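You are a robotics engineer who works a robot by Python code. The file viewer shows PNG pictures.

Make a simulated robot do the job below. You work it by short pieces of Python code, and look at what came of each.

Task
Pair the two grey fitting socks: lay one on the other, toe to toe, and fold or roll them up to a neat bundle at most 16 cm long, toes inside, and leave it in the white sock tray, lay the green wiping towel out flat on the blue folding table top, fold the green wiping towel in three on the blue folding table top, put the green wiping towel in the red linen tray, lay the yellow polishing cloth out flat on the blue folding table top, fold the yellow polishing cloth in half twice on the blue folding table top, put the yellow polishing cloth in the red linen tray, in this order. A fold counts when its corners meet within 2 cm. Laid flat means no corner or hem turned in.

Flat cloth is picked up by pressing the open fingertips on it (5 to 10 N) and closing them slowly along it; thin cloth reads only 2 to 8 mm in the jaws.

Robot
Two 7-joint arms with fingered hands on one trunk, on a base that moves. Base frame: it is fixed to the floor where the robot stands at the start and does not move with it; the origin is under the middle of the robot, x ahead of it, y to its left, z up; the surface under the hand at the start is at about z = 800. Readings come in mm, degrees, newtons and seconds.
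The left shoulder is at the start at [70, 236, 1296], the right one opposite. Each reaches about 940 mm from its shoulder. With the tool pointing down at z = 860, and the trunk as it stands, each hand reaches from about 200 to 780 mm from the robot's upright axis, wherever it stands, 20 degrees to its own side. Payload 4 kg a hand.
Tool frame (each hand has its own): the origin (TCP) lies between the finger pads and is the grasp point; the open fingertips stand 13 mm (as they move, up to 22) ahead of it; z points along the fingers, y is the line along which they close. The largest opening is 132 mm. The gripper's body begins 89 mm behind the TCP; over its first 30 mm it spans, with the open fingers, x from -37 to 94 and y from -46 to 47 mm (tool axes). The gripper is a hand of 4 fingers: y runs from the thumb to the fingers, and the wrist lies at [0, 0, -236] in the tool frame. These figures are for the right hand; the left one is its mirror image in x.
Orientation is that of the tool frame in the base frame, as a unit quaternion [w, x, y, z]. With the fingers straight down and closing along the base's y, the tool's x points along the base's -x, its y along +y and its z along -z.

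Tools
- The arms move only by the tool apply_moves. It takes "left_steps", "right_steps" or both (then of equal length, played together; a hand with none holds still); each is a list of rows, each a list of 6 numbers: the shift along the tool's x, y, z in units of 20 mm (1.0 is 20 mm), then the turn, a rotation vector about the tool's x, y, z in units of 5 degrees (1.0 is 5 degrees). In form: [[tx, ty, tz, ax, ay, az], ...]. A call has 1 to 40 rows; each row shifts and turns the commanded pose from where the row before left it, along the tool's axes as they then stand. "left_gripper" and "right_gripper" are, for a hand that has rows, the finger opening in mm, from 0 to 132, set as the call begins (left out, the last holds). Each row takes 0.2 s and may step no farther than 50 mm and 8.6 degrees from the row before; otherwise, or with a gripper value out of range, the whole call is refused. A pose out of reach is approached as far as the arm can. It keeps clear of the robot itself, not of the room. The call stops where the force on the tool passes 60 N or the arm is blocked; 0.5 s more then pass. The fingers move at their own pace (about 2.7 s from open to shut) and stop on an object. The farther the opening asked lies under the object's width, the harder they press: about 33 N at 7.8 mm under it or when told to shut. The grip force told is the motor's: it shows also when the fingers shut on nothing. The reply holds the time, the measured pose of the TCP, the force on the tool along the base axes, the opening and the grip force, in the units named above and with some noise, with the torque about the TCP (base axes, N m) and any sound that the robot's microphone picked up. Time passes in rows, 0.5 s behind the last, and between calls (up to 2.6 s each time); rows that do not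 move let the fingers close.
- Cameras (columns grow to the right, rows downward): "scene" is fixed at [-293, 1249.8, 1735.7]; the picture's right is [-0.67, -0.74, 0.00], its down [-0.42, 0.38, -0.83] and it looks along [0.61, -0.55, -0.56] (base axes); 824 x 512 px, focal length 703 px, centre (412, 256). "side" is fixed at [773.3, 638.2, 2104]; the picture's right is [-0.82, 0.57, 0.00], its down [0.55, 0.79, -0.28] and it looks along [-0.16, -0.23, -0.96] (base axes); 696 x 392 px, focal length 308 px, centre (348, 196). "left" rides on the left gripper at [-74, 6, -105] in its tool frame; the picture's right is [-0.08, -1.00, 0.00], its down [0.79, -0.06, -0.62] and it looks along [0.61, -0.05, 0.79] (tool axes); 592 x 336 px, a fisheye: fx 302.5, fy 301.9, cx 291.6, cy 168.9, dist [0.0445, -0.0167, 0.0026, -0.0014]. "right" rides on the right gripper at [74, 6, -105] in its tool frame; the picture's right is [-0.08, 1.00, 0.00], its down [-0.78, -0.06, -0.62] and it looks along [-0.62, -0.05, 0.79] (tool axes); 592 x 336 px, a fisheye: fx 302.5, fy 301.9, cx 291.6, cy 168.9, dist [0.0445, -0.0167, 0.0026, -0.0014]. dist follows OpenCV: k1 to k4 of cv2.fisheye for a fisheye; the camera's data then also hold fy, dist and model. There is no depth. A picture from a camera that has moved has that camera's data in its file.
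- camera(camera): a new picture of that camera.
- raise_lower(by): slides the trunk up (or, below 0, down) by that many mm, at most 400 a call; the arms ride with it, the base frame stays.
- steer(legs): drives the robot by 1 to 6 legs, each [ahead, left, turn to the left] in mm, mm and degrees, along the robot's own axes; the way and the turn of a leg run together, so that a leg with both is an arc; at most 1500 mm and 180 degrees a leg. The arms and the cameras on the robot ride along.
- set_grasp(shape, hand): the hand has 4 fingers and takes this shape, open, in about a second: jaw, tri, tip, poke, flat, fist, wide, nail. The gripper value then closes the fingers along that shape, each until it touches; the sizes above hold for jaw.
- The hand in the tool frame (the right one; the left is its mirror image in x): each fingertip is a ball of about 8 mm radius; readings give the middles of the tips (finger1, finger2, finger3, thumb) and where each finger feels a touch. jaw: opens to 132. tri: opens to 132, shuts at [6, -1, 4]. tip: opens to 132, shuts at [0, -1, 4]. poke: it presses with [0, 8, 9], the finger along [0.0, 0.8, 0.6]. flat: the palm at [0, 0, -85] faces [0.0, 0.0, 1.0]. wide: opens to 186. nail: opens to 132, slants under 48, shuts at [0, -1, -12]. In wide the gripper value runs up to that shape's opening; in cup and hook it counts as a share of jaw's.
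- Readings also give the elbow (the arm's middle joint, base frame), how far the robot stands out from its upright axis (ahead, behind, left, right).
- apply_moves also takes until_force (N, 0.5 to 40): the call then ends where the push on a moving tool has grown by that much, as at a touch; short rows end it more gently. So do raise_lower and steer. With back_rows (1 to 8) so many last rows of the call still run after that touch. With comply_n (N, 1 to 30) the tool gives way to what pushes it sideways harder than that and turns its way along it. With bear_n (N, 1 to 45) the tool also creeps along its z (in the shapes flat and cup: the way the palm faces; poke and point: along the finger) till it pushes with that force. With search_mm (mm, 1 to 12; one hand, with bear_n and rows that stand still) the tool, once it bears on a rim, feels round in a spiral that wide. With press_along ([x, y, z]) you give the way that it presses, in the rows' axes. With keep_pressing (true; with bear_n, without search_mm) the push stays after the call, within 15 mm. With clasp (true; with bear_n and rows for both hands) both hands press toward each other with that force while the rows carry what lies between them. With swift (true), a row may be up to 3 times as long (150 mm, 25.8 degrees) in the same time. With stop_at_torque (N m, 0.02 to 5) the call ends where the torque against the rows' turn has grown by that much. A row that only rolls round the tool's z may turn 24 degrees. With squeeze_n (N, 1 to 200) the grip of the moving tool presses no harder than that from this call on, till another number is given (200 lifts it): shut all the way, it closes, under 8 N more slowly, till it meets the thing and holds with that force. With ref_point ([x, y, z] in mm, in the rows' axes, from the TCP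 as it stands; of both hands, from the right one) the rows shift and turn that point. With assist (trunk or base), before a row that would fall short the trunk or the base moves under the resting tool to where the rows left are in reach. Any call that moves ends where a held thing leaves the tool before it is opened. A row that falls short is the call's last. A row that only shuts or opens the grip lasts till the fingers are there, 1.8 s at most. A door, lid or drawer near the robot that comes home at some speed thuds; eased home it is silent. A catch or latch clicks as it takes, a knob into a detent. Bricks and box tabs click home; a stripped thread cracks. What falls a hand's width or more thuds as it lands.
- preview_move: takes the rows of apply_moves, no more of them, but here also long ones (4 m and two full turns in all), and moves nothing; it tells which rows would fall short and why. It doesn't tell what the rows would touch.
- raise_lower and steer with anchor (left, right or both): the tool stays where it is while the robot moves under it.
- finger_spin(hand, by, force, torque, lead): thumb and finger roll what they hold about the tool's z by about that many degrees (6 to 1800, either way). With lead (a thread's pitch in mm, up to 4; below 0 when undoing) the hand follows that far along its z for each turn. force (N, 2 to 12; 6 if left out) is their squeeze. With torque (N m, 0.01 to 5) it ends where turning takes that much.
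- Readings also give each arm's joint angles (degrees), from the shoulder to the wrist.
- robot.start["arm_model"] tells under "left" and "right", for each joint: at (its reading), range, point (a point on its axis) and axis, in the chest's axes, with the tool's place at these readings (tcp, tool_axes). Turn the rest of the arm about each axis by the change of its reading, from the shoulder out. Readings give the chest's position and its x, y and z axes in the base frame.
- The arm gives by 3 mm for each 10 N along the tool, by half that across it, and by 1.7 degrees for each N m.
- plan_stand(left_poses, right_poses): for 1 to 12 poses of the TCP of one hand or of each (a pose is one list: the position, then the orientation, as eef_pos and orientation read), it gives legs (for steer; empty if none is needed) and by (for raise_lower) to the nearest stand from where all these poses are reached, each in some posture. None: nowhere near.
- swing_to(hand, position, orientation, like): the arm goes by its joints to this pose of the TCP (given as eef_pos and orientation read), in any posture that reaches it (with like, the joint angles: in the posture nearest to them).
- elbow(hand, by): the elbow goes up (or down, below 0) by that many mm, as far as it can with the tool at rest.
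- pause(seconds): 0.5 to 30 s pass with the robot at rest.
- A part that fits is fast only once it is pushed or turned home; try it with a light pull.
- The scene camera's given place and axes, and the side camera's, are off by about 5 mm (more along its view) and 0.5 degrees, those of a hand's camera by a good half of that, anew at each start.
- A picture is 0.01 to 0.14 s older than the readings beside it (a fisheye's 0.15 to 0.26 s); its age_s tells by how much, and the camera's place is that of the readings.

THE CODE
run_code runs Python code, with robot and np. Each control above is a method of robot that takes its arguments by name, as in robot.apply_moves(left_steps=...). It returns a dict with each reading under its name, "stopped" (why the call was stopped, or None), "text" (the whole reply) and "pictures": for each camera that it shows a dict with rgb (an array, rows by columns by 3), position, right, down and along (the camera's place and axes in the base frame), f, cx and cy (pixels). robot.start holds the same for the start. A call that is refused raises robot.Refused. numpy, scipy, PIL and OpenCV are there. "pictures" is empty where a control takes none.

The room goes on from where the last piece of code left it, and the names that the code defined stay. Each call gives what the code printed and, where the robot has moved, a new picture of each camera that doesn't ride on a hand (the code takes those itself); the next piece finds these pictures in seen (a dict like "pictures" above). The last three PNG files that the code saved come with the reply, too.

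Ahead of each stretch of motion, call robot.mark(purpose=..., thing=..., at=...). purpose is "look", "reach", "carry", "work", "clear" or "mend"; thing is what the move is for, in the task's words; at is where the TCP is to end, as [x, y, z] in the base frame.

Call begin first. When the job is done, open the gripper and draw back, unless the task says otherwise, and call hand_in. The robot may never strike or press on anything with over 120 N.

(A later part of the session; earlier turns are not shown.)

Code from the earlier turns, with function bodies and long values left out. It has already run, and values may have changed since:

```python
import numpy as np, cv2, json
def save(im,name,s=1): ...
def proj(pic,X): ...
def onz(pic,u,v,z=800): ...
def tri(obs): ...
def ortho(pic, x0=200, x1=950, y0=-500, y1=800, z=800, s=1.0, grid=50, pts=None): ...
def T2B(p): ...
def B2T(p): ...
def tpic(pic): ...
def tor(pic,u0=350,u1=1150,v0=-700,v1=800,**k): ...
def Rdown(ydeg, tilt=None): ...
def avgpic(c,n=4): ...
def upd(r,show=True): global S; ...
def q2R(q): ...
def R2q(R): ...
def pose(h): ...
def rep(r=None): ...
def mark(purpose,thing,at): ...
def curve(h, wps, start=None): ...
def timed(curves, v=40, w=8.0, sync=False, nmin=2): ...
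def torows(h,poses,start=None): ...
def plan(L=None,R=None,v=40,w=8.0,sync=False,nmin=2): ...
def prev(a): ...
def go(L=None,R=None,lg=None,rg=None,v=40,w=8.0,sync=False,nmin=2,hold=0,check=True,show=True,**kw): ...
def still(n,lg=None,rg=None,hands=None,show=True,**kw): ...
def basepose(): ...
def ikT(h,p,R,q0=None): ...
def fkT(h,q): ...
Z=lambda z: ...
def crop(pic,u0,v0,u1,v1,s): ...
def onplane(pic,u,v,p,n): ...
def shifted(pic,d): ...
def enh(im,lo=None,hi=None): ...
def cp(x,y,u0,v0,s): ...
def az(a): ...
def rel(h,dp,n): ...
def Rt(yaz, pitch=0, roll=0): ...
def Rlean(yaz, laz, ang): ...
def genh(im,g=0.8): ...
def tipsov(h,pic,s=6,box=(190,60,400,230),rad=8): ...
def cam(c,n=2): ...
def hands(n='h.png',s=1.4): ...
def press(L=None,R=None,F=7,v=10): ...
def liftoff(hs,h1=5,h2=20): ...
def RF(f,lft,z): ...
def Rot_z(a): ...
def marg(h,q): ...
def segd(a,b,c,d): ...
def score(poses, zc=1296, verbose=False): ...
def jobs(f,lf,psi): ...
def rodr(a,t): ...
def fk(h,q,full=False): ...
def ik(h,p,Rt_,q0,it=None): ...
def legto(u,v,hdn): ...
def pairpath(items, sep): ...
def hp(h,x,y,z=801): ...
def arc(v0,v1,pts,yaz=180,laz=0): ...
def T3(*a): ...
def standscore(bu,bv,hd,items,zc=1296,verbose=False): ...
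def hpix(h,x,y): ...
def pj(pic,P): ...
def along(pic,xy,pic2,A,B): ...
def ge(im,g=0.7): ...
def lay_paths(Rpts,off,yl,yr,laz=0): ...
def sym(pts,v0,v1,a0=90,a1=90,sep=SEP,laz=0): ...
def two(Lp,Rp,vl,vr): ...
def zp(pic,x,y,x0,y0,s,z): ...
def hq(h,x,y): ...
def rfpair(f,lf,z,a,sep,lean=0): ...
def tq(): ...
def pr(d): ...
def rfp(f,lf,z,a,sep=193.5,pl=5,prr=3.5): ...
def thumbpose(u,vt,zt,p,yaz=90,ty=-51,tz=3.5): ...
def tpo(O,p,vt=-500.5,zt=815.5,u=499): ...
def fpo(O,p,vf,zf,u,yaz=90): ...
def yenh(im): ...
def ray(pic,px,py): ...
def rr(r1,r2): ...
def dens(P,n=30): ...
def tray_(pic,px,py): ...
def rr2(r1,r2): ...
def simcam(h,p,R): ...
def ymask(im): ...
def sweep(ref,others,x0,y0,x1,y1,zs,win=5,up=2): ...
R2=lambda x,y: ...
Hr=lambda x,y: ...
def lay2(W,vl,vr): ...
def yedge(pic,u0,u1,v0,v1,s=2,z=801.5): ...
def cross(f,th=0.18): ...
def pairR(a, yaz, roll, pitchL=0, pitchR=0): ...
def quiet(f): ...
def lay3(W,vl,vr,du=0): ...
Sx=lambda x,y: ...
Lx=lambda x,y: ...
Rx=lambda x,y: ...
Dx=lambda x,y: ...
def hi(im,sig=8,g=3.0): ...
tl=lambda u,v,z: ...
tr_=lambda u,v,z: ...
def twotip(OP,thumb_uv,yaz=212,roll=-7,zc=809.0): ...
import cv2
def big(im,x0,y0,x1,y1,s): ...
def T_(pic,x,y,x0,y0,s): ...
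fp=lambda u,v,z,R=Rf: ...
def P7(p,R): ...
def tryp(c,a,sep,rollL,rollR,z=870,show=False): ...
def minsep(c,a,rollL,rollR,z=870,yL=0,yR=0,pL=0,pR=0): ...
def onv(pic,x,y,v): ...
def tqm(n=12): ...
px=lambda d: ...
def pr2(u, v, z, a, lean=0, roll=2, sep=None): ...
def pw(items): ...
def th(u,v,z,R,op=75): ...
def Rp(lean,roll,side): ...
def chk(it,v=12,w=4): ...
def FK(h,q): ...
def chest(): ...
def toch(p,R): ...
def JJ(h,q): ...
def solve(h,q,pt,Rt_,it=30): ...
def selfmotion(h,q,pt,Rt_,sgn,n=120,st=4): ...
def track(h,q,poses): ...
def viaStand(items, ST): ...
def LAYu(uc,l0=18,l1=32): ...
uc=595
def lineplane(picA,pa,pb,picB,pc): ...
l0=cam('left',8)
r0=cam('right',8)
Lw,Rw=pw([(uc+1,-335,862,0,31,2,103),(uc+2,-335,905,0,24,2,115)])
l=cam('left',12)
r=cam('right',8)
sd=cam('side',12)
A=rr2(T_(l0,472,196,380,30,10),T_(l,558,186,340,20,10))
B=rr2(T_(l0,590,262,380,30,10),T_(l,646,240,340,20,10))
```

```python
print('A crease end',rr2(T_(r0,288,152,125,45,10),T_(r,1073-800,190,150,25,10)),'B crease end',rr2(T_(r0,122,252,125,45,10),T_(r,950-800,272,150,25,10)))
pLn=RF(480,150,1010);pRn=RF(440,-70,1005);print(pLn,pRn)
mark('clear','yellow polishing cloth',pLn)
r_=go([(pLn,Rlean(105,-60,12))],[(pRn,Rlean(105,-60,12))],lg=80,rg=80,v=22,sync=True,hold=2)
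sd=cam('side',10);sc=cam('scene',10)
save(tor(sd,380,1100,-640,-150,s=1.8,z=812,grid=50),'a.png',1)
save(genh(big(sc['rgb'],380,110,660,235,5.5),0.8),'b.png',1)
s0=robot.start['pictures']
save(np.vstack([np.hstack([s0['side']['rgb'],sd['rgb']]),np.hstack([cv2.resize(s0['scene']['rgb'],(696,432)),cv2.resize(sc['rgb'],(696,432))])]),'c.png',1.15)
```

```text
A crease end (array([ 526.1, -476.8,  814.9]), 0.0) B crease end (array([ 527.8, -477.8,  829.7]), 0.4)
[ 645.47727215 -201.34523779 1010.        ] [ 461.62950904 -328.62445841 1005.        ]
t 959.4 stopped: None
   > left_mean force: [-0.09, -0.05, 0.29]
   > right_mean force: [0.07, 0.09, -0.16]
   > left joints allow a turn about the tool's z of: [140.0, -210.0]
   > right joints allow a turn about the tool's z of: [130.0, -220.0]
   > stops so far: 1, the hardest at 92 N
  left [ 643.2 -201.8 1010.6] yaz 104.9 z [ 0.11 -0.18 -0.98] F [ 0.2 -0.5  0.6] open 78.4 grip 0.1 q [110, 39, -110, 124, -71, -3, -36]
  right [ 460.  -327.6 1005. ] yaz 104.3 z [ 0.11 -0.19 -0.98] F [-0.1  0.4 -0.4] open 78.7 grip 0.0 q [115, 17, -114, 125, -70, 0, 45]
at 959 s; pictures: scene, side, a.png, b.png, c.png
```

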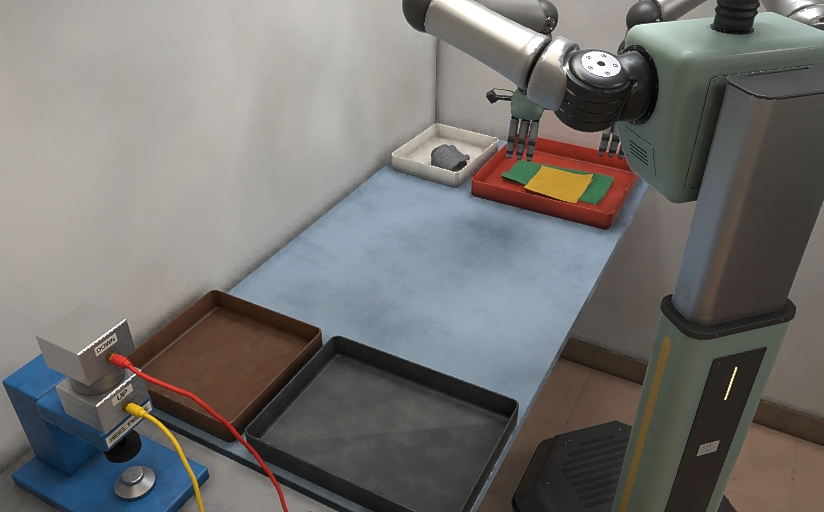

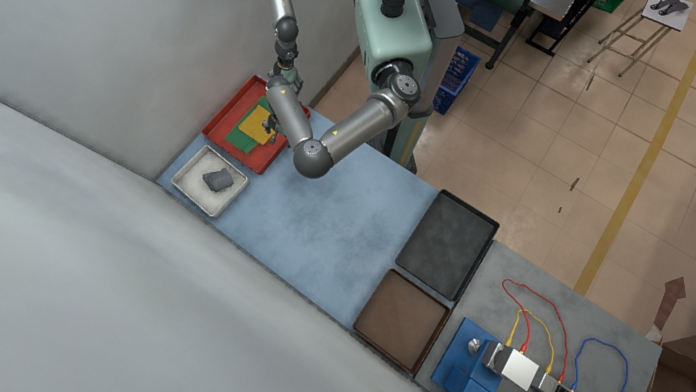

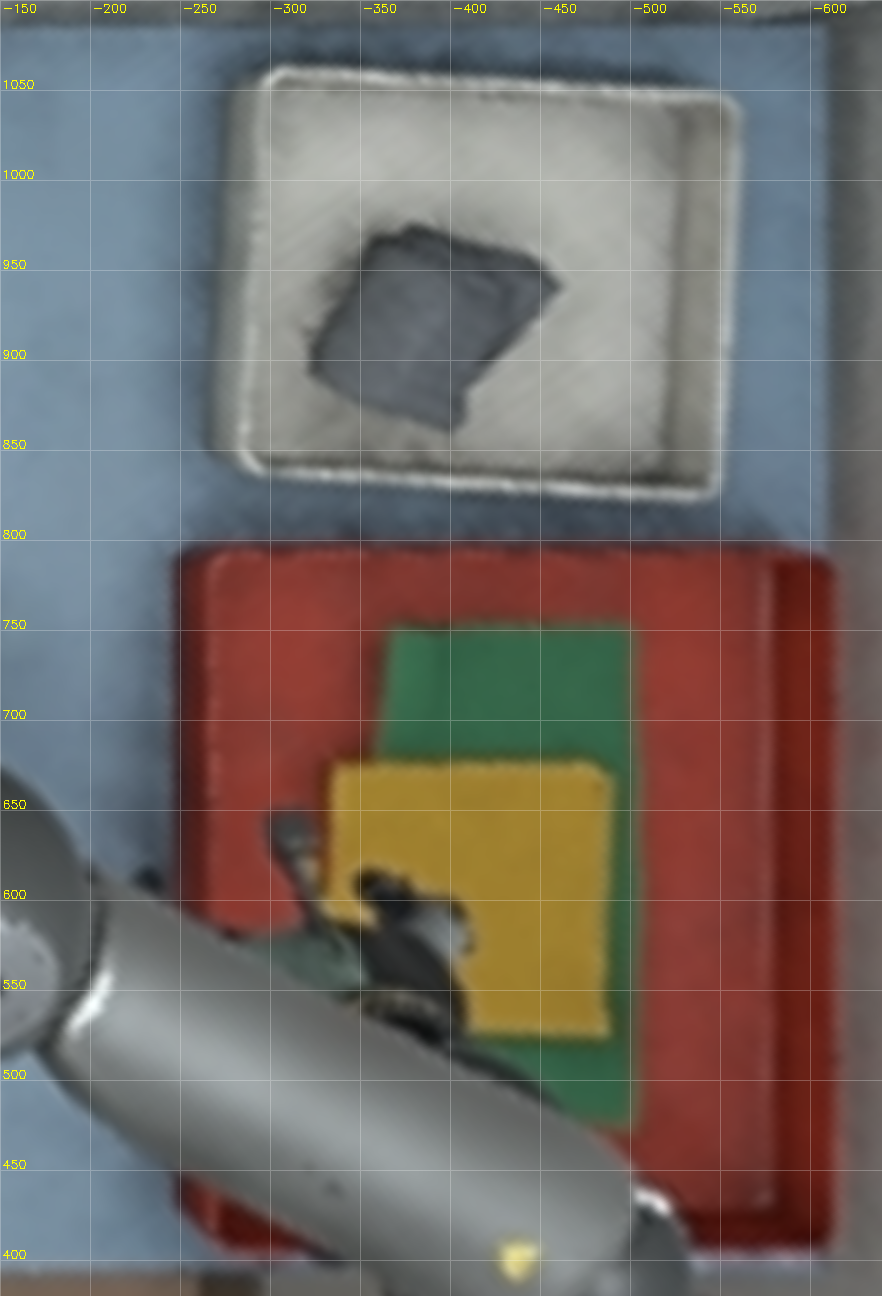

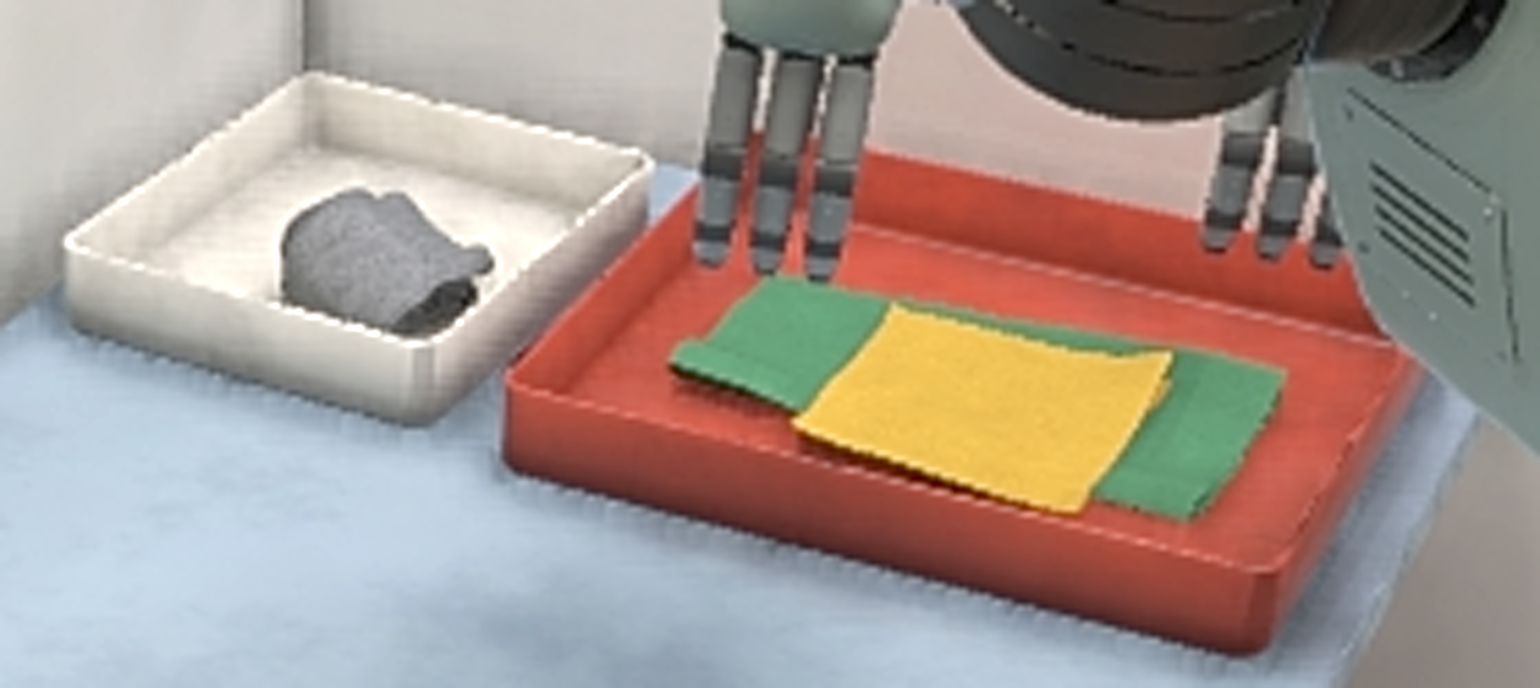

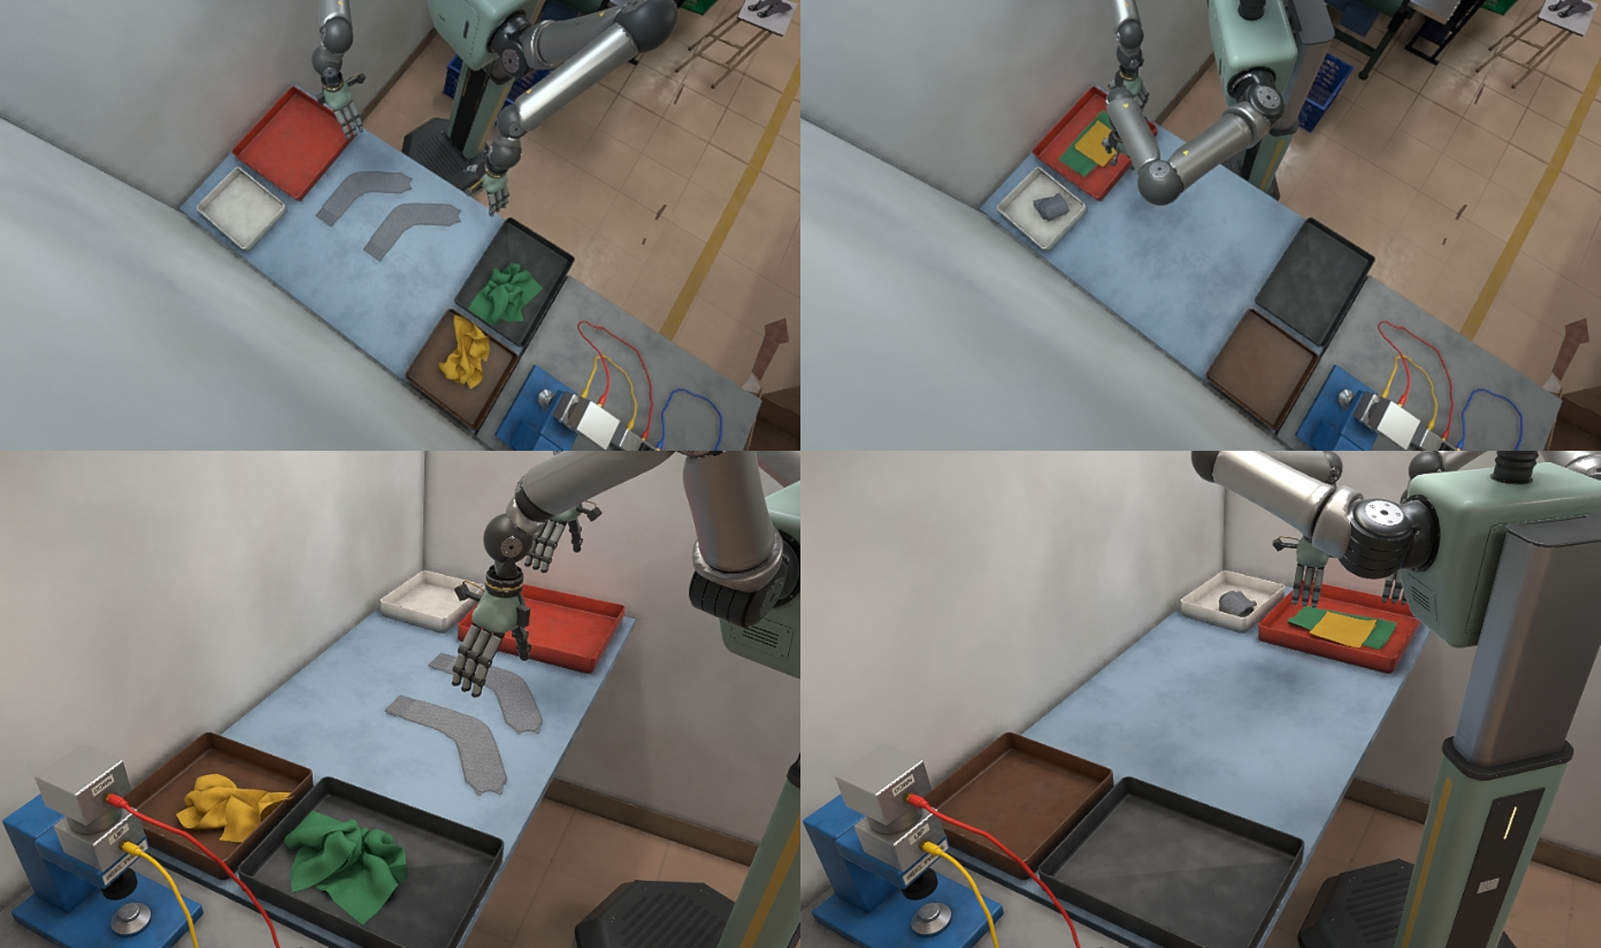

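Request:
hand_in()

```text
Handed in.
```

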